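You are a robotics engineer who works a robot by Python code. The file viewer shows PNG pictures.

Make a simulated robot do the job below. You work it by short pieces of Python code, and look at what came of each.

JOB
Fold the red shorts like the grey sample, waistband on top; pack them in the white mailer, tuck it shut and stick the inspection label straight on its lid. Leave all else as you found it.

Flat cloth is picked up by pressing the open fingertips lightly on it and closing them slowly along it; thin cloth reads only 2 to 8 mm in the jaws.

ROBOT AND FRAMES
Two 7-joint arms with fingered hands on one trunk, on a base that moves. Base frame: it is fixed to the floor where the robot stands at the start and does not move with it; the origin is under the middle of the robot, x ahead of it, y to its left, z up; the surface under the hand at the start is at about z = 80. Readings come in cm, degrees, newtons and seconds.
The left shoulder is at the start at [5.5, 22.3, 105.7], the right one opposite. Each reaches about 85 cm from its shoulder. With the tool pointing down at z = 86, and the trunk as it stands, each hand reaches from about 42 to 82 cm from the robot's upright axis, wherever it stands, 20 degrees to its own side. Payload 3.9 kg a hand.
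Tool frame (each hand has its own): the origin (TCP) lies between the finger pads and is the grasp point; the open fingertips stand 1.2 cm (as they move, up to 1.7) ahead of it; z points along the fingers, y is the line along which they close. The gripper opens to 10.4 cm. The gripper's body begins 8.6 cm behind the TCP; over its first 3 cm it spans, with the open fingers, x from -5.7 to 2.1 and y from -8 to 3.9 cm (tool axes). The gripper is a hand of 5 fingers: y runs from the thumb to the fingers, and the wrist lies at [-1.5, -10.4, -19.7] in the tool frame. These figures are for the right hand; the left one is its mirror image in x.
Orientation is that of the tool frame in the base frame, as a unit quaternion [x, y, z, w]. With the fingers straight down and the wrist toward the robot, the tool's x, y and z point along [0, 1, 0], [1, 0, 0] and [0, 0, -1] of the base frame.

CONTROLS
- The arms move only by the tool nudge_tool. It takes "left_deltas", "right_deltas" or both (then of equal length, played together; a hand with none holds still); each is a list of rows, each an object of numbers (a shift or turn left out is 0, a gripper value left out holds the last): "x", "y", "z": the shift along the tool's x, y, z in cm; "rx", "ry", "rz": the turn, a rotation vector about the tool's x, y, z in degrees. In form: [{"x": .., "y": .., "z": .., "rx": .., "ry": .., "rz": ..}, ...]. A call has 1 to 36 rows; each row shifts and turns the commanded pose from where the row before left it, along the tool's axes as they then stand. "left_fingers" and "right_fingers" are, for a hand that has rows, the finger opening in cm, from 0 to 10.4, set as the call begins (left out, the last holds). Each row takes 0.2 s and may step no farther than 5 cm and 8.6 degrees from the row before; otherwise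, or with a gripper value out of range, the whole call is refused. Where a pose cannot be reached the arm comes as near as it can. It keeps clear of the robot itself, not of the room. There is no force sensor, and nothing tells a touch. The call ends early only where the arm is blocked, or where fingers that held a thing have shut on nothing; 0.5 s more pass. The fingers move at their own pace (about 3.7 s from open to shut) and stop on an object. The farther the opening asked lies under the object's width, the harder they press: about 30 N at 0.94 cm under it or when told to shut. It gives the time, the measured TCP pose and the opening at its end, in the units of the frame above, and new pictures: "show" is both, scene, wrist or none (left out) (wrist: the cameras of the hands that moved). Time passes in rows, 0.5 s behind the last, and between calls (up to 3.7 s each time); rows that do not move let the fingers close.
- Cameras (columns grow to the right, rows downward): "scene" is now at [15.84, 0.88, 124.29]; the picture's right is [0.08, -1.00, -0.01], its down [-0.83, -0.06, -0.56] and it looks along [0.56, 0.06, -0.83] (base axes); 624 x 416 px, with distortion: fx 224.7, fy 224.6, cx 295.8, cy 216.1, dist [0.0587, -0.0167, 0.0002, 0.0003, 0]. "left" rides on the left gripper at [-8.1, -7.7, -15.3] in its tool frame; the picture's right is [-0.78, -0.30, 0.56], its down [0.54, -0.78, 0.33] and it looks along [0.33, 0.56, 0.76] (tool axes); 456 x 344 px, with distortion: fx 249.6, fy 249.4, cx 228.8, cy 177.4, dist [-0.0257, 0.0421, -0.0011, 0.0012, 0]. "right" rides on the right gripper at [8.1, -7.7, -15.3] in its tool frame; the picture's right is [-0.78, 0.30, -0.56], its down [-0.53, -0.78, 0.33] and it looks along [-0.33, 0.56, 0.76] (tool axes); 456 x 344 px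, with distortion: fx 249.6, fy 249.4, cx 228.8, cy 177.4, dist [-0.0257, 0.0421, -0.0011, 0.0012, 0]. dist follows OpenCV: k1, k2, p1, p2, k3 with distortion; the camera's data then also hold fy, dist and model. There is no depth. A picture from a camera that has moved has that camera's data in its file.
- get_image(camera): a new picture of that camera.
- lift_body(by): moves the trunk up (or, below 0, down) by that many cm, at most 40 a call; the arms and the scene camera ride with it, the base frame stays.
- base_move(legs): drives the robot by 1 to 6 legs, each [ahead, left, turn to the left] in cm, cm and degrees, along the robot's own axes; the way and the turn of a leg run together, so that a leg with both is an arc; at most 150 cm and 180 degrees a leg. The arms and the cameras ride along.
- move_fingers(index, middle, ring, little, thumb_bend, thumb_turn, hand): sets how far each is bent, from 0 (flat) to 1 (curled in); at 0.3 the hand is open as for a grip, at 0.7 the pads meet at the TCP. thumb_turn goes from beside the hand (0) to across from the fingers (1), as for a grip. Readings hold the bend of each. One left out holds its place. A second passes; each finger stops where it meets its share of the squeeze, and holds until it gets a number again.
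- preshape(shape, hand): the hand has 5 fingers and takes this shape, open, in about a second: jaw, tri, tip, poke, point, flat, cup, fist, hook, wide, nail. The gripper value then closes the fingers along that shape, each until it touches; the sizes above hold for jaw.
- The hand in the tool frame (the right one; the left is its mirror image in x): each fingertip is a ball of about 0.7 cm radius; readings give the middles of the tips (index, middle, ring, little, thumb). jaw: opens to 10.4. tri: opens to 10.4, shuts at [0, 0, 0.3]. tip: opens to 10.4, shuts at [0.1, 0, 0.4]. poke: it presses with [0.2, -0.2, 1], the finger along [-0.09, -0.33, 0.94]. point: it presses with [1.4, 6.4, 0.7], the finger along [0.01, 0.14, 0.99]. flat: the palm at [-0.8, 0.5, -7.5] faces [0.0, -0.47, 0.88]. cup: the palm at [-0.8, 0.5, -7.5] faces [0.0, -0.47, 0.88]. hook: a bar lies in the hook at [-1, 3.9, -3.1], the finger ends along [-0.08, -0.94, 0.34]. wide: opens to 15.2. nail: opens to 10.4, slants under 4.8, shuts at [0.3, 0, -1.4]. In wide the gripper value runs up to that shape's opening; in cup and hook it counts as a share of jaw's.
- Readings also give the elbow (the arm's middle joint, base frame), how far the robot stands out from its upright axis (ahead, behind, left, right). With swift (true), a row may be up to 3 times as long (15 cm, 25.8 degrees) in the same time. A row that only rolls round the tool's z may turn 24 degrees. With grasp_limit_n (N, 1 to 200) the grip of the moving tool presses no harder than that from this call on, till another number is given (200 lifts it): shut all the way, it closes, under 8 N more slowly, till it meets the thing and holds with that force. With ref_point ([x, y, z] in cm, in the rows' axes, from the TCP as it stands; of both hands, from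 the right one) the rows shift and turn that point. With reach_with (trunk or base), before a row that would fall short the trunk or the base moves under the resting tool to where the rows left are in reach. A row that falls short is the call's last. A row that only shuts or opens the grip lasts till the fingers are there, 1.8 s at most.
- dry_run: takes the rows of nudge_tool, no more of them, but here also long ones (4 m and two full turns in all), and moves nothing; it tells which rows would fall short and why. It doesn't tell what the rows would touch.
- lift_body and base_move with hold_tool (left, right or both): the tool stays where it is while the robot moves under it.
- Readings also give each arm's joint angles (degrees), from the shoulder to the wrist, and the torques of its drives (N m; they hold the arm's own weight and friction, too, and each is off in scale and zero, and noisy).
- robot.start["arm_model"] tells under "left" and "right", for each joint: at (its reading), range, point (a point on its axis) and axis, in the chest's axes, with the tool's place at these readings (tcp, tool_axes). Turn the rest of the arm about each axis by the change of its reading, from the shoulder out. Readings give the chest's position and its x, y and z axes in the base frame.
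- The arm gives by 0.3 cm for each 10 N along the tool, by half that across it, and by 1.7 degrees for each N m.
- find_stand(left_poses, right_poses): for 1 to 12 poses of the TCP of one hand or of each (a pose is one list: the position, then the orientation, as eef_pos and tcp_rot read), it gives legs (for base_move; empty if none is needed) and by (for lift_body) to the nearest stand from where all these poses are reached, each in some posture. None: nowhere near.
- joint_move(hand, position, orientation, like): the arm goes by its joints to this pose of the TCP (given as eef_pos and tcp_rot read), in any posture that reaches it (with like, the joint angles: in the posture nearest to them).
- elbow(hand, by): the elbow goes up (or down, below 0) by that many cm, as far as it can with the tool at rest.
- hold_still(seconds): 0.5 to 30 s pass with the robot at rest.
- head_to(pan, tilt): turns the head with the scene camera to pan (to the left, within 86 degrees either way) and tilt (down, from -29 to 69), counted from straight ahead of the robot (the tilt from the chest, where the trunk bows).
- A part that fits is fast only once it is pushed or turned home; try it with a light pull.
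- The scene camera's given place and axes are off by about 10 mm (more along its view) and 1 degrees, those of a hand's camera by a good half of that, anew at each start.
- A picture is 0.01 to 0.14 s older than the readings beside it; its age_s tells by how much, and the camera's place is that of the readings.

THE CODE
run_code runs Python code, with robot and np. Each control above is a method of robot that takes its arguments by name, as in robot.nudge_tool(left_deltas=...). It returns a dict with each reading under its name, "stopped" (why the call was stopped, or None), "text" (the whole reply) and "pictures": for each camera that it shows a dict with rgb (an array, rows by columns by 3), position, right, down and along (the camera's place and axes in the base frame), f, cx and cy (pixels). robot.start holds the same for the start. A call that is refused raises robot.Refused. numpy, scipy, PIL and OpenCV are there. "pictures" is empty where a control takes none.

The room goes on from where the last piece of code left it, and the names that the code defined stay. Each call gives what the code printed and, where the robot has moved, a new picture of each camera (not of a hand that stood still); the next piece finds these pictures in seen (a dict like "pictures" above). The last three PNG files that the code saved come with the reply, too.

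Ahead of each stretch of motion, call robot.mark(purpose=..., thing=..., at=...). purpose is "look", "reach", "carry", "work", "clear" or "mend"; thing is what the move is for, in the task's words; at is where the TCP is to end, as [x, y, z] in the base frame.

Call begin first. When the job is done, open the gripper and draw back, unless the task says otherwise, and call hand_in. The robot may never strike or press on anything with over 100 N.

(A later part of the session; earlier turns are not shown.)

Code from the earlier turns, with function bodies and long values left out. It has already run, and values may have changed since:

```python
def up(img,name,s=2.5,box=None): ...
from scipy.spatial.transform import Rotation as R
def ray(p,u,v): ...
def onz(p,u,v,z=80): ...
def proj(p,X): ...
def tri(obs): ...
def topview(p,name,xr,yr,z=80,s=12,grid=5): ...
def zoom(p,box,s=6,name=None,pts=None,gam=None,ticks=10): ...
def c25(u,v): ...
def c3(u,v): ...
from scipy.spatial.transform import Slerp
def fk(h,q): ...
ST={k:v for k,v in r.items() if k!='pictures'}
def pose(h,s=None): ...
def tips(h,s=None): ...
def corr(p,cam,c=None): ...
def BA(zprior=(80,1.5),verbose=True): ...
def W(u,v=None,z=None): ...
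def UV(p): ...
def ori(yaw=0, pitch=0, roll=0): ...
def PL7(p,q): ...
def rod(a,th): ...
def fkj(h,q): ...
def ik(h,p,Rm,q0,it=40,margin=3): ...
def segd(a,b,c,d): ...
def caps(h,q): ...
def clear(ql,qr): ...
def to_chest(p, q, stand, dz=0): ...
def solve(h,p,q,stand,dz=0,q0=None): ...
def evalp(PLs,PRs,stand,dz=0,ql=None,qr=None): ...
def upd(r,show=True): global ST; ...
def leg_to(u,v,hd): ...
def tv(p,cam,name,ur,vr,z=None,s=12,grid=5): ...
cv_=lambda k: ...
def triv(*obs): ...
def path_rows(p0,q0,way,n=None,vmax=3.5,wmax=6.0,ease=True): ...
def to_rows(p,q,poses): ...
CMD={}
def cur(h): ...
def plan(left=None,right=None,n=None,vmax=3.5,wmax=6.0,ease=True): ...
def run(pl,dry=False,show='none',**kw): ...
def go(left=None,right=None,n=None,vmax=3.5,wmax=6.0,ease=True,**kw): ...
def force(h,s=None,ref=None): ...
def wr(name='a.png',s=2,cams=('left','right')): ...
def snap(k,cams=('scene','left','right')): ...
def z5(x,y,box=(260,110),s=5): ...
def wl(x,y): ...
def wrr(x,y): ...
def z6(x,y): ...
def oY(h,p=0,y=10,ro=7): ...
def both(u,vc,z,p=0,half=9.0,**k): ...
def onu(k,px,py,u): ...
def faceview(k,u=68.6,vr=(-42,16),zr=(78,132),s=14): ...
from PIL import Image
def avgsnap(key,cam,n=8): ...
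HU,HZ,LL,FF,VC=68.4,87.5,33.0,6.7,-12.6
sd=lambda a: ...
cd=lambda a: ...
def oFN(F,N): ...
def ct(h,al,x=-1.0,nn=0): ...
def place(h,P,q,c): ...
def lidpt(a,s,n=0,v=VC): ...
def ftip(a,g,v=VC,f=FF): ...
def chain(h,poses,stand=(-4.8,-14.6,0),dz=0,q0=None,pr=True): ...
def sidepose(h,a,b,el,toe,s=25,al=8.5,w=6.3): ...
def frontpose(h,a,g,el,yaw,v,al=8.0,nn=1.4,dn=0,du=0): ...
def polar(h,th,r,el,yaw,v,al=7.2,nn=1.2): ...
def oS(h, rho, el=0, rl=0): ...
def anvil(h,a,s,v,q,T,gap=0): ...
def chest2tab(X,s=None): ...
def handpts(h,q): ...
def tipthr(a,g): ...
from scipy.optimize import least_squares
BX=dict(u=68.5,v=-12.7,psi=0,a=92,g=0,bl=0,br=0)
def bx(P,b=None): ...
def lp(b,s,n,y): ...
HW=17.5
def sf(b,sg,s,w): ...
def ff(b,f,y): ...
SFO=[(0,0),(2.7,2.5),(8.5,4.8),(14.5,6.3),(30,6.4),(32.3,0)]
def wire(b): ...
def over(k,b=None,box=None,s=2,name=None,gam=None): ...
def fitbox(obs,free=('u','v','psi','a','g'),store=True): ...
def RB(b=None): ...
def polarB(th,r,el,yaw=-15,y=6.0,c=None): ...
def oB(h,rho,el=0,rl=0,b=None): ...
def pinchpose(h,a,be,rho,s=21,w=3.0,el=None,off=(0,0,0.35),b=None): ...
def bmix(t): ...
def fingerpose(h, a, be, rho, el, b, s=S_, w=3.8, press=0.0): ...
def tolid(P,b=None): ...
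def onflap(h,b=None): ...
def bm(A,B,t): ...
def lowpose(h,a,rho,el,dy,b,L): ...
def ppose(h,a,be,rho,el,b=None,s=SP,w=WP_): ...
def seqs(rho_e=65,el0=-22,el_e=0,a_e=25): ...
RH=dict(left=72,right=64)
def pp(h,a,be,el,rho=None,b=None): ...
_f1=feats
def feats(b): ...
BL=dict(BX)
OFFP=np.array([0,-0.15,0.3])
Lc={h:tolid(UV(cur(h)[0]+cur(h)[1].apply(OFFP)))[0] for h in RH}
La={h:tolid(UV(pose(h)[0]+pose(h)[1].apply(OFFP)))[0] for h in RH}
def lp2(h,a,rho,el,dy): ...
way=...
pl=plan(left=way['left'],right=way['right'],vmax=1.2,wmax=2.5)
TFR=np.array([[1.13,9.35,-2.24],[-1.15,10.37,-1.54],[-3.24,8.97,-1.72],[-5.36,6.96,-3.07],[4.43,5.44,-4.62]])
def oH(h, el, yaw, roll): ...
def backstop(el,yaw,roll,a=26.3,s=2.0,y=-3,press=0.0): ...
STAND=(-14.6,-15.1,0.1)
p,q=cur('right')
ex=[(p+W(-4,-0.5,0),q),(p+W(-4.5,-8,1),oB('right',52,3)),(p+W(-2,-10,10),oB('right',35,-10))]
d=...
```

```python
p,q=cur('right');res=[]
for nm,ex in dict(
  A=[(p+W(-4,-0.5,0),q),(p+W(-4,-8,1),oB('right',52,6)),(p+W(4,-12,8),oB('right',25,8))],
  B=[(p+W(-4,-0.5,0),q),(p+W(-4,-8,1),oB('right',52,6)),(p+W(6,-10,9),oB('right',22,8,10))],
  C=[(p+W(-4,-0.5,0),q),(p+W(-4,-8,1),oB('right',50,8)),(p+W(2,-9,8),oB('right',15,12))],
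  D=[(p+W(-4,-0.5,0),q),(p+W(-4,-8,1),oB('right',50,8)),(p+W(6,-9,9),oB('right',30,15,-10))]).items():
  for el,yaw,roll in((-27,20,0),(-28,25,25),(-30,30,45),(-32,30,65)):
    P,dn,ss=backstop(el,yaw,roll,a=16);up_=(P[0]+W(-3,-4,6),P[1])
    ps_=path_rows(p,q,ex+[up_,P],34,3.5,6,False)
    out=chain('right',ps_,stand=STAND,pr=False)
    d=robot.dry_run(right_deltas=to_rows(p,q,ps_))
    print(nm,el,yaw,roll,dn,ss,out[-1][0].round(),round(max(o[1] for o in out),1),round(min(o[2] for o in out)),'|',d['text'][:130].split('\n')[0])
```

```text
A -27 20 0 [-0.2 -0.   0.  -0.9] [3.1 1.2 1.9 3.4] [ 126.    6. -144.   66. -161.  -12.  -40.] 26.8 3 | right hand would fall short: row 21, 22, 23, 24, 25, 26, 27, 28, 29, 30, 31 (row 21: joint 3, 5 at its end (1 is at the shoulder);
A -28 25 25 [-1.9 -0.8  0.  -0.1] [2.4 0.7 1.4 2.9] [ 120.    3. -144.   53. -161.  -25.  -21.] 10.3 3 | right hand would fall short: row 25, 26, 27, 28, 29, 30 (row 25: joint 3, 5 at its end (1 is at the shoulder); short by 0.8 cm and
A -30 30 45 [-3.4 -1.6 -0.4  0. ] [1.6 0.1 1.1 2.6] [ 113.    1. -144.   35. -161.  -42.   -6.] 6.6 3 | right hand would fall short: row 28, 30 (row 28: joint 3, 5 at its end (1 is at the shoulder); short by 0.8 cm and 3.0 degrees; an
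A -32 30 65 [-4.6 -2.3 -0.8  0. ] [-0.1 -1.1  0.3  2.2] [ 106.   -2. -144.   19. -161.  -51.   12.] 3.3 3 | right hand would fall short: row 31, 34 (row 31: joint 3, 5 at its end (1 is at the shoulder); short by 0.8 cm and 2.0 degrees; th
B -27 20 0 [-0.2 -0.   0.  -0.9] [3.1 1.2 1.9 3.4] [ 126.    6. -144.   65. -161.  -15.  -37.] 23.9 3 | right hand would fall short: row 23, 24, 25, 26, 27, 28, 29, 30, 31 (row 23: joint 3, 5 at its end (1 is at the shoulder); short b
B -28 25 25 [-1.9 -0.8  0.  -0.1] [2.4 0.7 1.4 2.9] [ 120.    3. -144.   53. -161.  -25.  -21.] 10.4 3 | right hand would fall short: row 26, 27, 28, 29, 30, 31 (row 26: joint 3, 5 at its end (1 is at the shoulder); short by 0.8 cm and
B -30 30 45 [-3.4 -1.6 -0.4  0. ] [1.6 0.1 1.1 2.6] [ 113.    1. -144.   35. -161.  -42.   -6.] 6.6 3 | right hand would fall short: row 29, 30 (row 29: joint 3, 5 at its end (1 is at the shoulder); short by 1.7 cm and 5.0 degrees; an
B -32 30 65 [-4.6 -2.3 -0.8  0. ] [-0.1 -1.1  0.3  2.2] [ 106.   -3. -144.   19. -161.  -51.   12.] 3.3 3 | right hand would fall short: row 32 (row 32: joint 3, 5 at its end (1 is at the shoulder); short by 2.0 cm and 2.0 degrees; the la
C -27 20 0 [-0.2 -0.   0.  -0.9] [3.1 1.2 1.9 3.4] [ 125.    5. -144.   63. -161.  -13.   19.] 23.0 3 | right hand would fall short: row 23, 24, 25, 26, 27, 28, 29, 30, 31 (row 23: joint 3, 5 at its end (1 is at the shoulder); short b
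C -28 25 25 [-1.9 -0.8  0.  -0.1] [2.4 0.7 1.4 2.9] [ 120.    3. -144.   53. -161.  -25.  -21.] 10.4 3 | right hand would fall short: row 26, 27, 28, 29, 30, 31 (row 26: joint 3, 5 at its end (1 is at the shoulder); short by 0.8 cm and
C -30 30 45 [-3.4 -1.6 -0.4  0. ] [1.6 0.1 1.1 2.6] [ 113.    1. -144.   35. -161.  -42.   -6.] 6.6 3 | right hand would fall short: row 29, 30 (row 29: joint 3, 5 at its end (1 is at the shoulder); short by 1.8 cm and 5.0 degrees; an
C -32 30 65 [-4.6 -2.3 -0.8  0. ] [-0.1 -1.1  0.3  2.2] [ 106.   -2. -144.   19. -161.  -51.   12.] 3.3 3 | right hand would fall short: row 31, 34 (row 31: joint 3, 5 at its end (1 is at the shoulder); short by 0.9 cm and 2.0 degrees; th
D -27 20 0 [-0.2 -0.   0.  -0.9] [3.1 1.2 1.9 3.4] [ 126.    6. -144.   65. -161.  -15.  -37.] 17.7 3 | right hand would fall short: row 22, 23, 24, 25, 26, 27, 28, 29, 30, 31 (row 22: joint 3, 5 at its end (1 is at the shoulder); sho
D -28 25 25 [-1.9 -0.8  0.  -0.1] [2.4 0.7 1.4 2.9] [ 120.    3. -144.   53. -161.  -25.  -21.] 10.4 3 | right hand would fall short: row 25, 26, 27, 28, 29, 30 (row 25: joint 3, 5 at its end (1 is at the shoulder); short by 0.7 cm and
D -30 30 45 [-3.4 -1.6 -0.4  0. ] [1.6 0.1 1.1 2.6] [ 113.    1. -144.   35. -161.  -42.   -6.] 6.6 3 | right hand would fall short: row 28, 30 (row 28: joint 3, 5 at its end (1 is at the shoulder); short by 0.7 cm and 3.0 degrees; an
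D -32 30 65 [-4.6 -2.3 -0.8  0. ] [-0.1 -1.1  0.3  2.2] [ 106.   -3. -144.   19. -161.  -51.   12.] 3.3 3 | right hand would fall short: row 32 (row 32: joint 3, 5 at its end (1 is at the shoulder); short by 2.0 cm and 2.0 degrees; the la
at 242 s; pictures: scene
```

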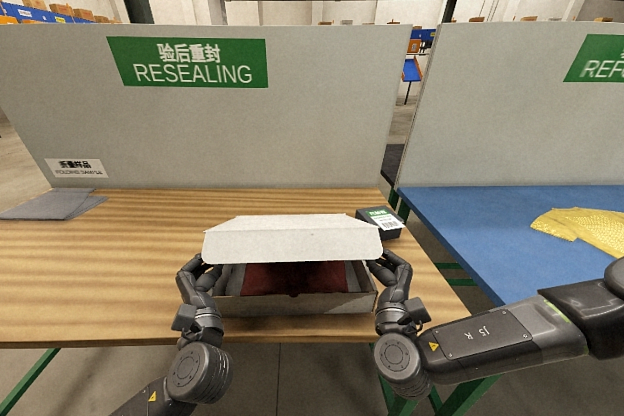

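```python
OP=6.6
TJ=lambda h,w=OP:np.array([[0.6,w/2+.72,.42],[-1.1,w/2+.72,.42],[-2.75,w/2+.8,0],[-4.25,w/2+.85,-1.5],[0,-w/2-.78,.28]])*[1 if h=='right' else -1,1,1]
def frontgrip(a,sf_,nf=-0.95,y=0.0,rel=33.1,b=None):
    b=dict(b or BX,a=a);q=RB(b)*ori(0,rel-a,0);c=TJ('left')[:2].mean(0)*[0,1,1]
    return place('left',bx(lp(b,sf_,nf,y),b)[0],q,c)
for a,s_ in((26.3,30.7),(16,30.7),(16,26.6),(11,26.6),(7,26.6)):
    p,q=frontgrip(a,s_);print(a,s_,UV(p).round(1),'thumb s,n',tolid(UV(p+q.apply(TJ('left')[4])),dict(BX,a=a))[0].round(2),UV(p+q.apply(TJ('left')[4])).round(1))
p,q=cur('left');G=frontgrip(26.3,30.5,-1.35)
sl=Slerp([0,1],R.concatenate([q,G[1]]))
wayL=[(p+W(-1.2,0.2,0),q),(p+W(-4,0.8,-0.2),q),(p+W(-5,8,0.5),sl(0.08)),(p+W(-4,9.5,8),sl(0.35)),(W(36,3,109),sl(0.7)),(G[0]+W(-0.5,3,5.5),sl(0.97)),G]
psL=path_rows(p,q,wayL,34,3.5,6,True)
out=chain('left',psL,stand=STAND,pr=8)
def boxdist(P,b=None):
    # rough distance of table-frame points to lid panel, flaps and walls
    b=b or BX;S_=[]
    for s in np.arange(0,33.1,1):
        for y in np.arange(-17.5,17.6,1): S_.append(lp(b,s,0,y))
    for f in np.arange(0,6.8,.5):
        for y in np.arange(-17,17.1,.5): S_.append(ff(b,f,y))
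    for sg in(1,-1):
        for s in np.arange(0,32.3,.5):
            wm=np.interp(s,*zip(*SFO))
            for w in np.linspace(0,wm,10): S_.append(sf(b,sg,s,w))
        for x in np.arange(-33.4,0,.5): S_+= [[x,sg*18.8,87.4],[x,sg*18,87.4]]
    for y in np.arange(-18.9,19,.5): S_.append([-33.4,y,87.4])
    from scipy.spatial import cKDTree
    return cKDTree(bx(S_,b)).query(P)[0]
def handballs(h,w,T=None):
    T=TJ(h,w) if T is None else T;m=[1 if h=='right' else -1,1,1];B=[(t,.7) for t in T]
    for i,x in enumerate((.9,-1.1,-3,-4.7)):
        mcp=np.array([x,2.2,-7.9])*m;pip=(mcp+T[i])/2+[0,1.5,0];B+=[(pip,.9),(mcp,1.2)]
    B+=[(T[4]+[0,-1.1,-2.2],.9),(np.array([0,-3.2-w*.22,-5.5])*m,1.6),(np.array([0,-3.5,-9])*m,2.2),(np.array([-2,-1,-10])*m,3.8),(np.array([-1.5,-5.5,-14.5])*m,3.5),(np.array([-1.5,-10.4,-19.7])*m,5.5),(np.array([8.1,-7.7,-16])*m,3)]
    return np.array([b[0] for b in B]),np.array([b[1] for b in B])
def pathclear(h,ps,ws,b=None,T=None):
    o=[]
    for (p,q),w in zip(ps,ws):
        C,r=handballs(h,w,T);P=UV(p+q.apply(C));d=np.minimum(boxdist(P,b),np.where(P[:,0]>29.5-r,P[:,2]-80.1,99))-r;o.append((round(float(d.min()),1),int(d.argmin())))
    return o
print(pathclear('left',psL,[min(OP,0.55*(i+1)) for i in range(34)]))
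d=run(dict(left=psL),dry=True)
```

```text
26.3 30.7 [ 36.8 -14.6 101.9] thumb s,n [37.56  3.36  0.  ] [ 32.8 -14.8 101.1]
16 30.7 [ 34.7 -14.7  96.1] thumb s,n [37.56  3.36  0.  ] [ 30.9 -14.9  94.6]
16 26.6 [ 38.7 -14.5  95. ] thumb s,n [33.46  3.36 -0.  ] [ 34.9 -14.7  93.5]
11 26.6 [ 38.1 -14.6  92.4] thumb s,n [33.46  3.36 -0.  ] [ 34.5 -14.7  90.6]
7 26.6 [ 37.9 -14.6  90.3] thumb s,n [33.46  3.36  0.  ] [ 34.3 -14.7  88.2]
    0 [40.  2. 95.] [ 32.  33. -46. 128. -47. -77. 158.] 0.02 14
    5 [35.  5. 95.] [ 25.  42. -44. 138. -46. -78. 158.] 0.0 6
    9 [35. 10. 98.] [ 24.  66. -30. 141. -20. -68. 155.] 1.62 3
    14 [ 36.  11. 104.] [ 46.  75. -23. 141.  26. -66. 120.] 0.04 3
    19 [ 36.   6. 108.] [ 80.  56. -34. 132.  49. -92.  89.] 0.0 12
    24 [ 36.  -4. 109.] [  98.   33.  -50.  118.   53. -109.   78.] 0.0 6
    28 [ 37. -13. 107.] [ 105.   18.  -61.  104.   56. -112.   74.] 0.03 3
    33 [ 37. -15. 102.] [ 102.   16.  -65.  105.   52. -109.   75.] 0.0 6
[(-0.4, 1), (-0.2, 0), (0.1, 0), (0.7, 0), (1.7, 0), (2.4, 4), (3.9, 4), (5.1, 13), (5.0, 13), (4.8, 13), (4.7, 13), (4.7, 4), (4.9, 4), (5.3, 4), (5.5, 4), (5.6, 4), (5.6, 4), (5.7, 4), (5.8, 4), (6.0, 4), (6.3, 4), (6.5, 4), (6.6, 4), (6.5, 2), (6.4, 2), (6.2, 1), (5.9, 1), (5.5, 1), (4.8, 1), (3.5, 1), (2.3, 1), (1.4, 1), (0.9, 0), (0.7, 0)]
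34 rows: every row is in reach
left fingertips at the last pose, as now bent (base frame): [[39.7, -10.9, 101.7], [39.2, -9.3, 101.8], [38.5, -7.7, 102.3], [38.1, -6.2, 103.5], [37.8, -10.6, 101.8]]
at 242 s; pictures: scene
```

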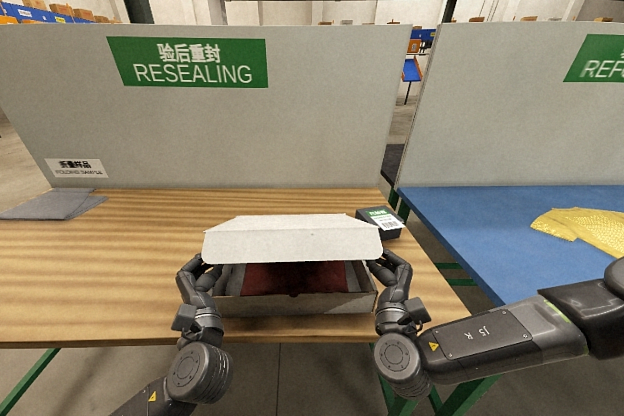

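```python
YAWF=-10
def frontgrip(a,sf_,nf=-0.95,y=0.5,rel=33.1,b=None):
    b=dict(b or BX,a=a);q=RB(b)*R.from_euler('z',0)*ori(YAWF,rel-a,0);c=TJ('left')[:2].mean(0)*[0,1,1]
    return place('left',bx(lp(b,sf_,nf,y),b)[0],q,c)
p,q=cur('left');G=frontgrip(26.3,30.3,-1.35)
sl=Slerp([0,1],R.concatenate([q,G[1]]))
wayL=[(p+W(-1.0,0.3,0),q),(p+W(-3.2,1.2,-0.2),q),(p+W(-3,7.5,0.5),oB('left',58,4)),(p+W(0.5,9.5,7.5),sl(0.35)),(W(39,4,108),sl(0.7)),(G[0]+W(0.5,3.5,4.5),sl(0.97)),G]
psL=path_rows(p,q,wayL,30,3.5,6,True)
out=chain('left',psL,stand=STAND,pr=8)
pc=pathclear('left',psL,[min(OP,2+0.55*(i+1)) for i in range(30)]);print(pc)
d=run(dict(left=psL),dry=True)
if 'every row' in d['text'] and min(c[0] for c in pc[2:])>0.25:
    robot.mark(purpose='reach',thing='tuck flap and lid of the white mailer',at=list(G[0]))
    pr,qr=cur('right')
    go(left=[(p+W(0,0.6,0),q)],right=[(pr+W(0,-0.7,0),qr)],n=3,left_fingers=2.0)
    snap(49,('scene',))
    psL=path_rows(*cur('left'),wayL[1:],30,3.5,6,True)
    run(dict(left=psL),left_fingers=OP)
snap(50);print(tolid(UV(tips('left'))).round(2))
over('S50',box=(150,140,430,350),s=4,name='z1.png')
Image.fromarray(np.hstack([over('L50'),over('R50')])).save('w.png')
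```

```text
0 [40.  2. 95.] [ 32.  33. -46. 128. -47. -77. 158.] 0.03 14
    4 [37.  5. 95.] [ 26.  45. -41. 136. -42. -73. 163.] 0.0 8
    8 [38. 11. 98.] [ 31.  69. -33. 137. -15. -58. 157.] 0.0 7
    12 [ 40.  11. 103.] [ 54.  74. -37. 132.  19. -55. 123.] 0.0 12
    17 [ 39.   6. 108.] [ 82.  62. -43. 126.  52. -74.  83.] 0.0 18
    21 [ 39.  -2. 108.] [ 97.  43. -52. 117.  58. -93.  70.] 0.0 22
    25 [ 38. -11. 106.] [ 104.   25.  -62.  107.   60. -101.   65.] 0.0 14
    29 [ 37. -13. 102.] [ 102.   22.  -65.  107.   57. -101.   67.] 0.0 14
[(0.1, 0), (0.6, 0), (1.5, 0), (1.9, 4), (1.3, 4), (3.2, 4), (3.9, 4), (4.1, 4), (4.2, 4), (4.3, 4), (4.4, 4), (4.5, 4), (4.6, 4), (4.5, 4), (4.2, 4), (3.9, 4), (3.8, 4), (3.8, 4), (4.0, 4), (4.2, 4), (4.4, 4), (4.5, 4), (4.6, 4), (4.6, 4), (4.5, 4), (3.9, 4), (2.7, 4), (1.6, 0), (1.0, 0), (0.7, 0)]
30 rows: every row is in reach
left fingertips at the last pose, as now bent (base frame): [[39.6, -9.9, 101.6], [39.4, -8.2, 101.7], [39.0, -6.5, 102.3], [38.9, -5.0, 103.4], [37.8, -9.2, 101.7]]
t 242.8 stopped None
  left [39.74  2.09 95.16] w 2.15 q [32.9, 32.2, -45.6, 127.4, -46.9, -76.8, 157.8] el [ 3. 24. 80.]
  right [ 40.97 -32.37  94.88] w 0.0 q [103.7, 42.1, -127.5, 126.4, -20.7, -100.4, -150.2] el [ 16. -58. 106.]
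  base [-14.6 -15.1] 0.1 chest [-11.32, -16.42, 106.19]
  err left [-0.08 -0.08  0.04] [-0.2 -0.3 -0. ]
  err right [-0.02 -0.39 -0.07] [ 0.  -0.4 -1. ]
t 249.4 stopped None
  left [ 37.24 -13.48 102.07] w 6.57 q [101.3, 20.3, -64.4, 106.4, 55.6, -101.5, 66.5] el [ 22.  17. 108.]
  right [ 40.95 -32.17  94.96] w 0.0 q [103.9, 42.1, -127.4, 126.8, -20.6, -100.3, -150.3] el [ 16. -58. 106.]
  base [-14.6 -15.1] 0.1 chest [-11.24, -16.41, 106.18]
  err left [-0.12 -0.09 -0.01] [-0.1 -0.   0. ]
[[30.54 -1.2  -0.18]
 [30.26 -1.4   1.51]
 [30.19 -1.84  3.14]
 [30.59 -3.12  4.59]
 [37.28  2.97  1.74]]
at 249 s; pictures: scene, right, left, z1.png, w.png
```

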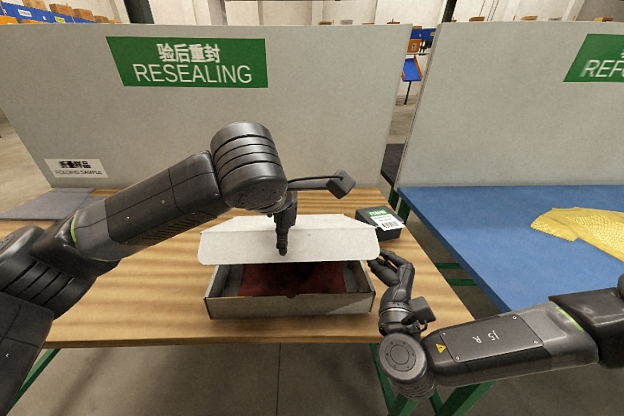

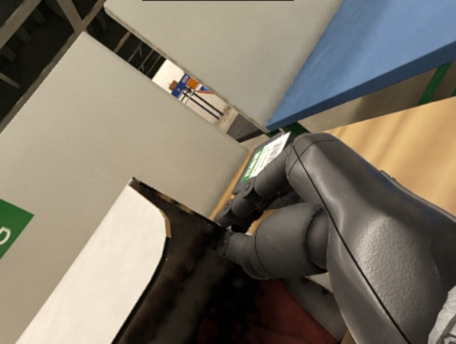

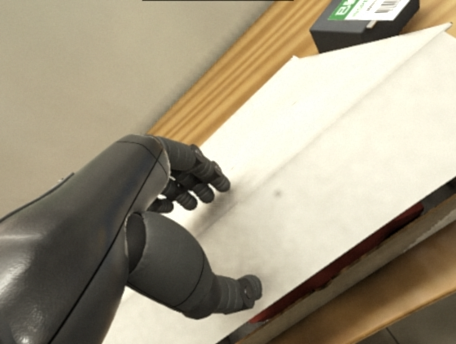

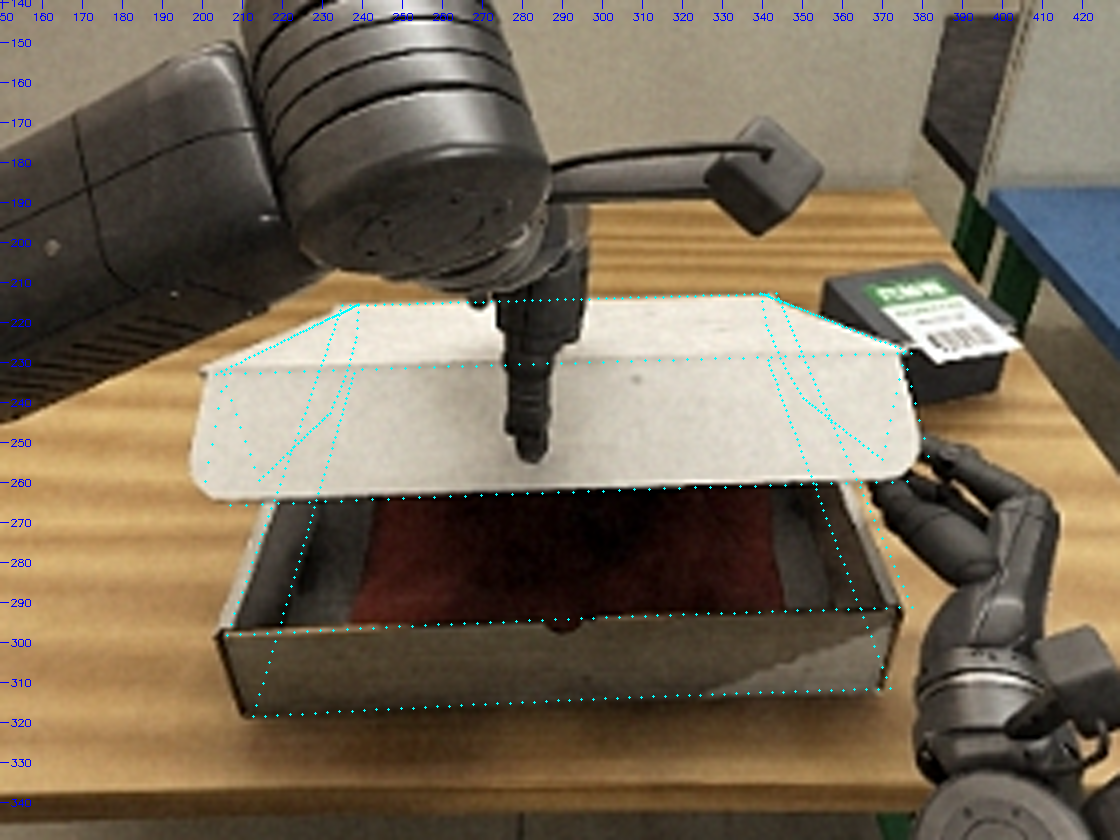

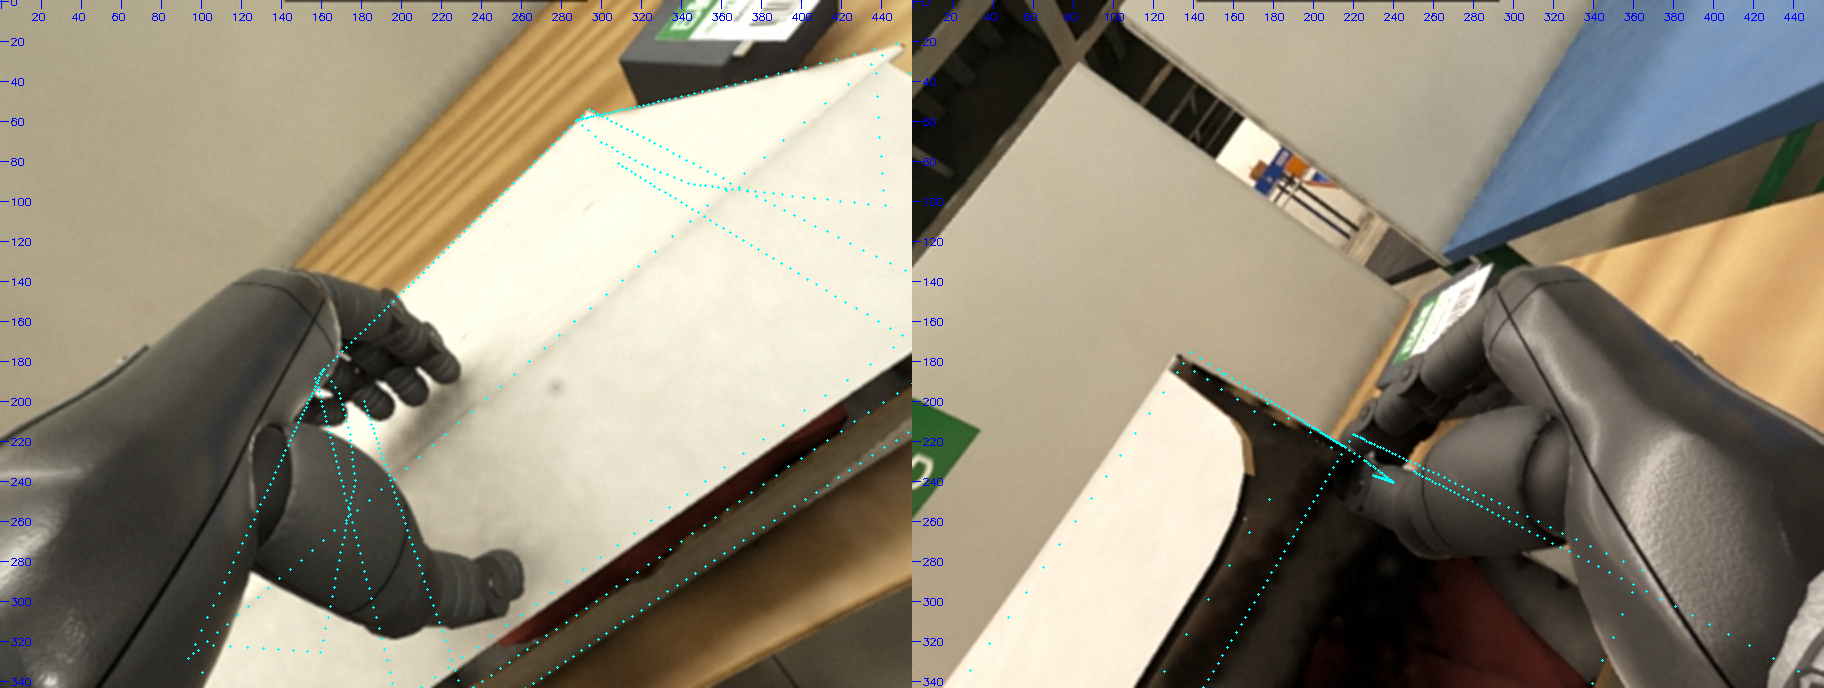

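```python
fitbox([('S50','ftr',(375,291.3)),('S50','fbr',(370,312)),('S50','ftl',(203.7,296.8)),('S50','fbl',(210.5,318.5)),('S50','col',(199.3,232)),('S50','cor',(375,227.3)),('S50','tl',(205,264)),('S50','tr',(370,259.5)),('S50','hl',(233.5,215.7)),('L50','hr',(293,55.5))],free=('u','v','psi','a','g'))
def fkpose(h,q,s=None):
    s=s or ST;x,Rx,_,_=fkj(h,np.array(q,float));A=np.array(s['chest axes']).T
    return np.array(s['chest position'])+A@x,R.from_matrix(A@Rx)
p,q=cur('right');print(UV(fkpose('right',ST['right_joint angles'])[0]).round(1),UV(p).round(1))
ex=[(p+W(-3.2,-1.2,-0.2),q),(p+W(-3,-7.5,0.5),oB('right',55,5))]
qe=chain('right',path_rows(p,q,ex,10,3.5,6,False),stand=STAND,pr=False)[-1][0];print('exit',qe.round())
B16=dict(BX,a=16)
for el,yaw,roll in((-27,20,0),(-27,25,15),(-28,30,30),(-30,30,45)):
    P,dn,ss=backstop(el,yaw,roll,a=16,y=-2);up_=(P[0]+W(-3,-3,5),P[1])
    qa,e1=solve('right',*up_,STAND,0,np.array([105,25,-85,60,-70,60,-145.]));qb,e2=solve('right',*P,STAND,0,qa)
    print(el,yaw,roll,dn,ss,qa.round(),qb.round(),round(e1,1),round(e2,1))
    pts=[fkpose('right',qe+(qa-qe)*t) for t in np.linspace(0,1,9)]
    print('    ',[UV(x[0]).round().astype(int).tolist() for x in pts],[c[0] for c in pathclear('right',pts,[2]*9,B16)])
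```

```text
{'u': 67.98, 'v': -13.11, 'psi': 1.57, 'a': 26.46, 'g': 56.39, 'bl': 97, 'br': 93} res [-0.1  1.  -0.4  0.6 -0.2  0.4 -0.3 -1.   1.7 -1.4 -0.7 -0.4 -0.   0.7
  1.5  1.   2.9 -0.3 -1.7  2.3]
[ 40.8 -32.3  95.1] [ 41.  -32.   94.9]
exit [ 114.   64. -141.  133.  -35.  -78. -147.]
-27 20 0 [-0.2 -0.   0.  -0.9] [3.1 1.2 1.9 3.4] [ 111.   18. -100.   66.  -96.   55. -149.] [ 105.   10. -101.   52.  -96.   50. -154.] 0.0 0.0
     [[38, -39, 95], [41, -32, 96], [42, -25, 96], [43, -20, 95], [45, -17, 94], [47, -16, 92], [49, -16, 91], [52, -17, 91], [54, -20, 92]] [5.3, -0.5, -1.0, -2.7, -1.3, -1.2, -0.4, -0.3, -0.2]
-27 25 15 [-1.2 -0.5  0.  -0.5] [3.1 1.2 1.8 3.2] [ 108.   18.  -95.   61.  -87.   53. -150.] [ 102.    8.  -94.   46.  -86.   50. -157.] 0.0 0.0
     [[38, -39, 95], [41, -32, 96], [43, -26, 97], [45, -21, 96], [47, -17, 95], [49, -15, 94], [51, -15, 93], [53, -15, 93], [54, -17, 93]] [5.3, -0.5, -1.4, -1.9, -0.4, -0.3, -0.1, -0.4, -0.1]
-28 30 30 [-2.1 -0.9  0.  -0. ] [2.6 0.8 1.4 2.7] [ 104.   16.  -88.   53.  -77.   55. -154.] [  99.    5.  -87.   34.  -76.   53. -164.] 0.0 0.0
     [[38, -39, 95], [42, -32, 96], [45, -26, 97], [47, -21, 97], [50, -18, 97], [52, -16, 96], [53, -15, 96], [54, -15, 95], [54, -15, 94]] [5.3, -0.2, -0.8, -1.0, 0.3, 1.9, 1.9, 1.7, 1.0]
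-30 30 45 [-3.4 -1.6 -0.4  0. ] [1.6 0.1 1.1 2.6] [ 103.   14.  -85.   45.  -71.   57. -149.] [  99.   -1.  -82.   20.  -68.   58. -163.] 0.0 0.0
     [[38, -39, 95], [42, -33, 96], [46, -27, 97], [49, -22, 98], [52, -18, 98], [54, -16, 98], [55, -14, 98], [56, -14, 97], [55, -14, 96]] [5.3, -0.0, -0.4, -0.2, 1.0, 3.8, 4.6, 4.0, 2.3]
at 249 s; pictures: none, as the robot has not moved
```

```python
from scipy.interpolate import PchipInterpolator
def qfor(P,j3,j567):
    f=lambda x:UV(fkpose('right',[x[0],x[1],j3,x[2],*j567])[0])-P
    s=least_squares(f,[110,50,100.]);return np.array([s.x[0],s.x[1],j3,s.x[2],*j567])
B17=dict(BX,a=17)
PB,dn,ss=backstop(-27,22,4,a=17,y=-1.5,s=1.8);PBu=(PB[0]+W(-2.5,-2,5),PB[1]);print(dn,ss,UV(PB[0]).round(1))
qa,_=solve('right',*PBu,STAND,0,np.array([108,20,-95,62,-92,55,-148.]))
q1=qfor([43,-42,103],-128,[-45,-42,-148]);q2=qfor([49,-36,106],-112,[-58,0,-150]);q3=qfor([52,-27,101],-100,[-80,35,-150])
Q=np.array([qe,q1,q2,q3,qa]);print(Q.round())
sp=PchipInterpolator(np.arange(5),Q);ways=[fkpose('right',sp(t)) for t in np.linspace(0,4,17)[1:-1]]
wayR=ex+ways+[PBu]
psR=path_rows(*cur('right'),wayR,32,3.5,6,True)
aL=np.interp(np.arange(32),[0,13,27,32],[26.4,26.4,17,17]);nL=np.interp(np.arange(32),[0,10,14,32],[-1.35,-1.35,-.95,-.95])
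psL=[frontgrip(a,30.3,n) for a,n in zip(aL,nL)]
rows=to_rows(*cur('right'),psR);print('max step',max(np.linalg.norm([r['x'],r['y'],r['z']]) for r in rows).round(1),max(np.linalg.norm([r['rx'],r['ry'],r['rz']]) for r in rows).round(1))
print([pathclear('right',[pp_],[2.2],dict(BX,a=a))[0] for pp_,a in zip(psR,aL)])
ol=chain('left',psL,stand=STAND,pr=False);orr=chain('right',psR,stand=STAND,pr=8)
print([round(clear(a[0],b[0])[0]) for a,b in zip(ol,orr)])
d=run(dict(left=psL,right=psR),dry=True)
```

```text
[-0.4 -0.2  0.  -0.8] [3.  1.1 1.6 3.1] [ 57.2 -16.4  87.2]
[[ 114.   64. -141.  133.  -35.  -78. -147.]
 [ 120.   75. -128.  120.  -45.  -42. -148.]
 [ 120.   64. -112.   99.  -58.    0. -150.]
 [ 116.   42. -100.   82.  -80.   35. -150.]
 [ 109.   16.  -96.   61.  -94.   55. -152.]]
max step 3.4 5.5
[(0.2, 4), (0.0, 4), (0.3, 4), (1.0, 4), (2.4, 4), (5.0, 4), (6.8, 4), (7.9, 4), (8.6, 4), (8.7, 4), (8.5, 4), (8.1, 4), (7.7, 4), (7.4, 4), (7.4, 4), (7.6, 4), (7.6, 4), (7.5, 4), (7.2, 4), (6.9, 4), (6.6, 4), (6.2, 4), (5.6, 4), (5.0, 4), (4.2, 4), (3.3, 4), (2.3, 4), (1.4, 4), (0.5, 4), (-0.2, 4), (-0.4, 4), (-0.4, 4)]
    0 [ 41. -32.  95.] [ 103.   41. -127.  127.  -21. -101. -150.] 0.01 14
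    4 [ 38. -35.  95.] [ 106.   50. -134.  134.  -28.  -97. -150.] 0.0 10
    9 [ 43. -42. 103.] [ 129.   72. -141.  122.  -44.  -48. -145.] 0.0 6
    13 [ 47. -39. 105.] [ 135.   65. -138.  108.  -57.  -24. -139.] 0.01 9
    18 [ 50. -33. 105.] [ 116.   58. -103.   94.  -74.   14. -142.] 0.0 30
    22 [ 52. -28. 102.] [ 120.   44. -106.   85.  -76.   29. -149.] 0.0 23
    27 [ 54. -21.  95.] [ 119.   21. -112.   68.  -80.   43. -150.] 0.0 22
    31 [ 55. -18.  92.] [ 117.   14. -113.   61.  -79.   46. -152.] 0.0 20
[16, 16, 17, 18, 19, 22, 24, 24, 25, 25, 25, 24, 23, 22, 22, 21, 20, 19, 18, 17, 16, 16, 15, 14, 12, 11, 9, 8, 7, 7, 7, 7]
32 rows: every row is in reach
left fingertips at the last pose, as now bent (base frame): [[40.5, -9.6, 97.3], [40.6, -7.9, 97.3], [40.6, -6.3, 97.7], [40.4, -4.8, 99.0], [32.7, -8.7, 95.2]]
right fingertips at the last pose, as now bent (base frame): [[56.7, -11.6, 91.7], [57.6, -12.8, 91.8], [57.4, -14.7, 92.1], [58.6, -15.9, 93.2], [55.6, -12.7, 91.8]]
at 249 s; pictures: scene
```

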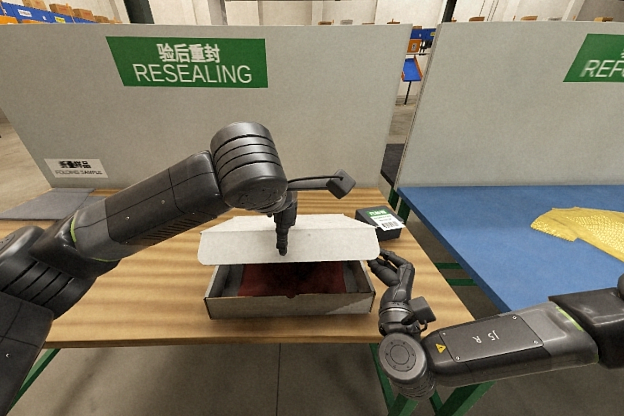

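```python
PBu=(PB[0]+W(-2.0,-3,9.0),PB[1])
qa,_=solve('right',*PBu,STAND,0,np.array([108,20,-95,62,-92,55,-148.]))
q3=qfor([52.5,-28,103],-100,[-80,35,-150])
Q=np.array([qe,q1,q2,q3,qa])
sp=PchipInterpolator(np.arange(5),Q);ways=[fkpose('right',sp(t)) for t in np.linspace(0,4,17)[1:-1]]
N_=27
psR=path_rows(*cur('right'),ex+ways+[PBu],N_,3.5,6,True)
aL=np.interp(np.arange(N_),[0,10,12,23,N_],[26.4,26.4,25.6,17,17]);nL=np.interp(np.arange(N_),[0,8,11,N_],[-1.35,-1.35,-.95,-.95])
psL=[frontgrip(a,30.3,n) for a,n in zip(aL,nL)]
pc=[pathclear('right',[pp_],[2.2],dict(BX,a=a))[0][0] for pp_,a in zip(psR,aL)];print(pc)
d=run(dict(left=psL,right=psR),dry=True)
if 'every row' in d['text'] and min(pc[4:])>1.5:
    robot.mark(purpose='reach',thing='hinge edge of the white mailer, to hold the box',at=list(PB[0]))
    keep=CMD['right']
    upd(robot.nudge_tool(right_deltas=[{}],right_fingers=2.2))
    r=run(dict(left=psL,right=psR))
    if not r['stopped']: upd(robot.preshape(shape='flat',hand='right'))
    BX.update(a=17)
snap(51);print(tolid(UV(tips('left'))).round(2));print(tolid(UV(tips('right'))).round(2))
over('S51',box=(150,140,430,350),s=4,name='z1.png')
Image.fromarray(np.hstack([over('L51'),over('R51')])).save('w.png')
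```

```text
[0.2, 0.0, 0.8, 1.9, 4.8, 6.9, 8.2, 8.7, 8.6, 8.2, 7.7, 7.5, 7.4, 7.6, 7.5, 7.5, 7.3, 7.2, 7.1, 7.0, 6.7, 6.1, 5.3, 4.5, 3.7, 3.2, 3.1]
27 rows: every row is in reach
left fingertips at the last pose, as now bent (base frame): [[40.4, -9.6, 97.3], [40.5, -7.9, 97.3], [40.5, -6.3, 97.7], [40.3, -4.8, 99.0], [32.6, -8.7, 95.1]]
right fingertips at the last pose, as now bent (base frame): [[57.3, -12.6, 95.7], [58.2, -13.8, 95.8], [58.0, -15.7, 96.1], [59.2, -16.9, 97.2], [56.1, -13.6, 95.8]]
t 251.5 stopped None
  left [ 37.25 -13.5  102.07] w 6.57 q [101.3, 20.3, -64.4, 106.4, 55.6, -101.6, 66.6] el [ 22.  17. 108.]
  right [ 40.94 -32.02  94.9 ] w 2.11 q [104.0, 42.3, -127.5, 126.9, -20.7, -99.6, -150.2] el [ 16. -58. 106.]
  base [-14.6 -15.1] 0.1 chest [-11.21, -16.42, 106.18]
t 258.1 stopped None
  left [ 35.26 -12.85  96.61] w 6.5 q [93.7, 25.3, -69.8, 122.0, 40.8, -98.9, 74.6] el [ 21.  20. 103.]
  right [ 55.25 -19.42  96.13] w 2.11 q [118.3, 14.9, -108.4, 57.5, -78.0, 52.1, -157.3] el [ 21. -44. 116.]
  base [-14.6 -15.1] 0.1 chest [-11.14, -16.32, 106.15]
  err left [-0.09 -0.04  0.05] [-0.1 -0.3  0.1]
  err right [ 0.02 -0.   -0.08] [-0.1  0.1 -0. ]
t 259.0 stopped None
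  left [ 35.25 -12.88  96.59] w 6.5 q [93.7, 25.3, -69.8, 122.0, 40.8, -98.9, 74.6] el [ 21.  20. 103.]
  right [ 55.22 -19.51  96.2 ] w 9.6 q [118.4, 15.1, -108.4, 57.7, -78.0, 52.2, -157.2] el [ 21. -44. 116.]
  base [-14.6 -15.1] 0.1 chest [-11.14, -16.33, 106.15]
[[ 3.045e+01 -9.300e-01 -3.000e-02]
 [ 3.025e+01 -1.050e+00  1.520e+00]
 [ 3.016e+01 -1.450e+00  3.160e+00]
 [ 3.054e+01 -2.680e+00  4.650e+00]
 [ 3.725e+01  3.340e+00  1.720e+00]]
[[  7.76  -9.1   -1.88]
 [  5.91  -8.84  -3.71]
 [  6.1   -9.17  -6.06]
 [  7.76  -9.6   -8.91]
 [ 12.98 -10.41  -0.14]]
at 259 s; pictures: scene, right, left, z1.png, w.png
```

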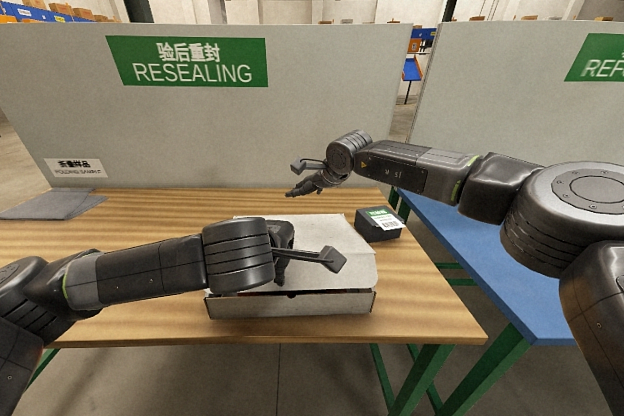

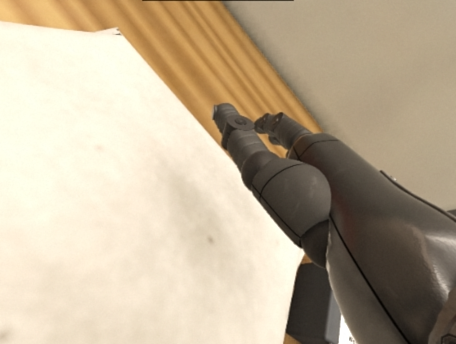

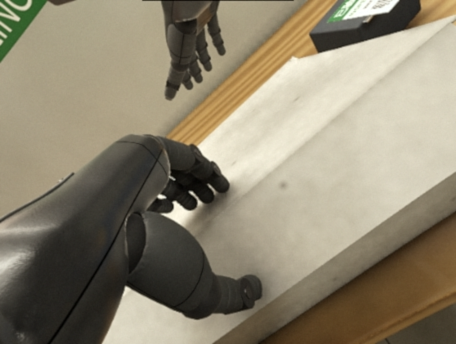

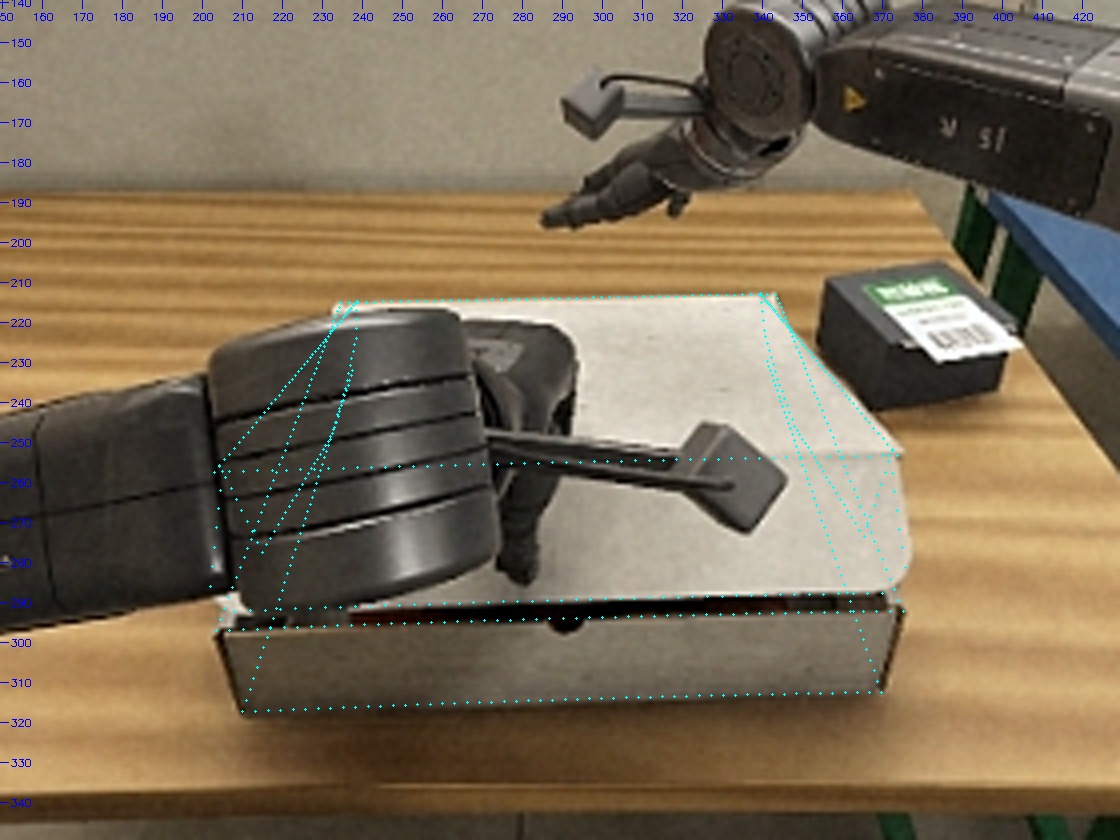

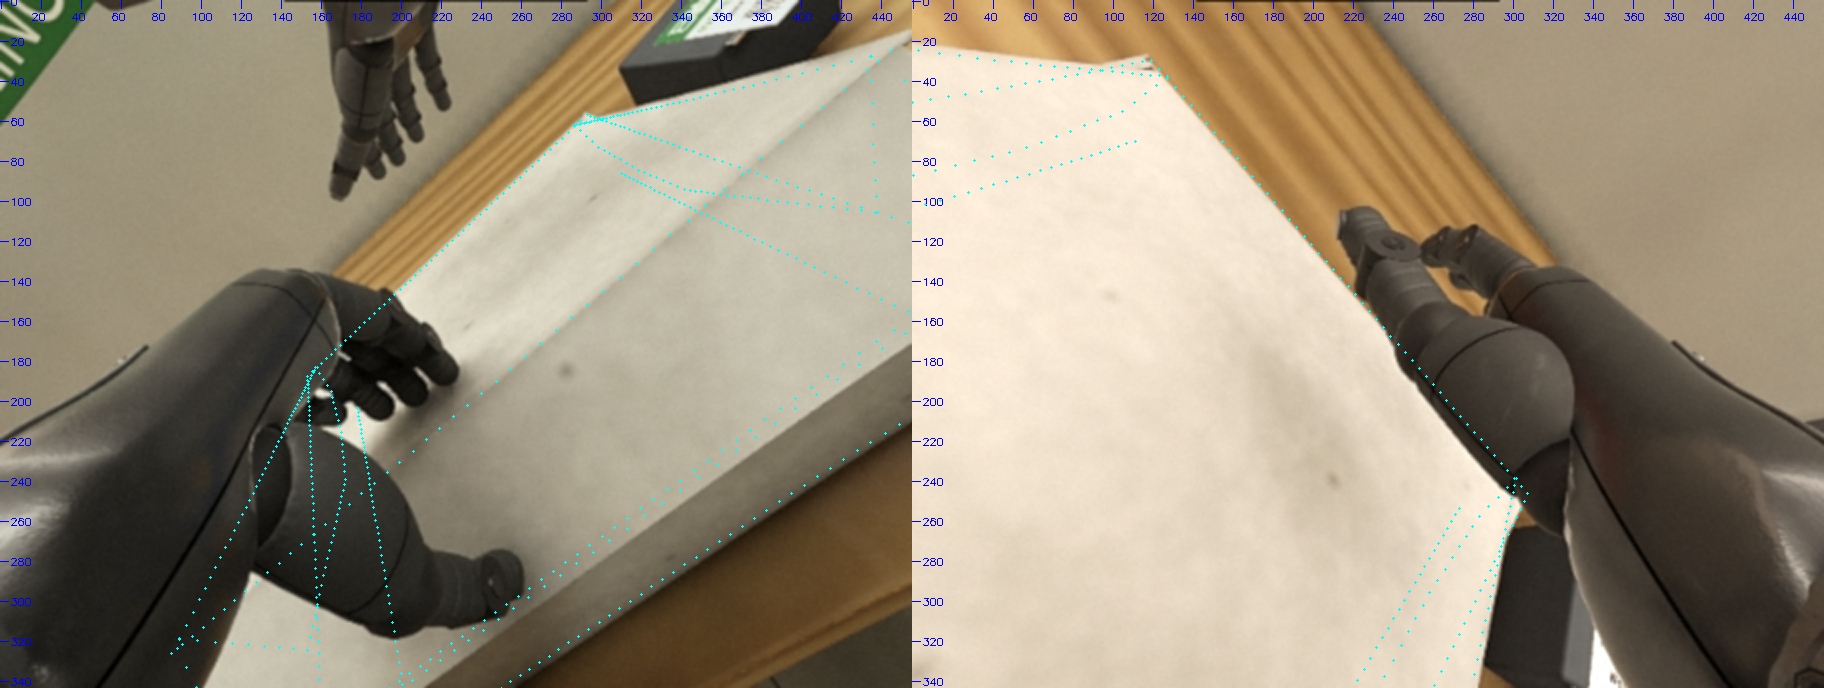

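```python
BX.update(a=17.3,g=54)
REFR=dict(ST)
PB0,_,_=backstop(-27,22,4,a=17,y=-1.0,s=2.1,press=-0.5);PB1,_,_=backstop(-27,22,4,a=17,y=-1.0,s=2.1,press=0.0);PB1=(PB1[0]+[0,0,-1.7],PB1[1])
pl=plan(right=[PB0,PB1],n=9)
d=run(pl,dry=True)
if 'every row' in d['text']:
    robot.mark(purpose='work',thing='hinge edge of the white mailer, held down',at=list(PB1[0]))
    run(pl);print(tolid(UV(tips('right'))).round(2),force('right',ref=REFR))
    snap(52,('scene',))
    G2=frontgrip(16.5,27.3)
    robot.mark(purpose='work',thing='tuck flap of the white mailer',at=list(G2[0]))
    REFL=dict(ST)
    go(left=[frontgrip(17,29.0,-1.05),G2],n=8)
    print(tolid(UV(tips('left'))).round(2),force('left',ref=REFL))
    BX.update(a=16.5,g=88)
snap(53)
over('S53',box=(150,140,430,350),s=4,name='z1.png')
Image.fromarray(np.hstack([over('L53'),over('R53')])).save('w.png')
```

```text
9 rows: every row is in reach
right fingertips at the last pose, as now bent (base frame): [[65.9, -4.3, 87.8], [67.8, -5.8, 87.1], [68.1, -8.1, 87.5], [67.0, -11.2, 88.4], [61.0, -3.2, 90.7]]
t 261.3 stopped None
  left [ 35.22 -12.87  96.59] w 6.5 q [93.6, 25.3, -69.9, 121.9, 40.8, -98.7, 74.6] el [ 21.  20. 103.]
  right [ 57.07 -15.94  85.86] w 0.0 q [108.3, 8.0, -112.7, 50.6, -81.5, 42.2, -155.0] el [ 23. -40. 110.]
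  base [-14.6 -15.1] 0.1 chest [-11.23, -16.33, 106.21]
  err right [ 0.14 -0.01  0.26] [ 0.2 -0.6 -0. ]
[[ 2.56 -0.53  1.57]
 [ 0.73 -0.51 -0.06]
 [ 0.81 -0.63 -2.43]
 [ 2.41 -1.16 -5.33]
 [ 7.74 -1.17  2.91]] [0.5 0.5 4.3]
t 263.4 stopped None
  left [ 37.94 -12.76  95.46] w 6.73 q [92.6, 26.0, -71.8, 117.4, 38.7, -93.3, 72.3] el [ 21.  20. 103.]
  right [ 57.16 -15.94  85.91] w 0.0 q [108.0, 7.8, -112.6, 50.2, -81.5, 42.0, -155.2] el [ 23. -40. 110.]
  base [-14.6 -15.1] 0.1 chest [-11.3, -16.33, 106.29]
  err left [-0.2  -0.02  0.04] [-0.2 -0.1 -0. ]
[[27.7  -0.49 -0.14]
 [27.52 -0.62  1.59]
 [27.6  -0.83  3.25]
 [27.88 -1.98  4.84]
 [34.44  3.96  1.76]] [-2.9 -0.7 -0.6]
at 263 s; pictures: scene, right, left, z1.png, w.png
```

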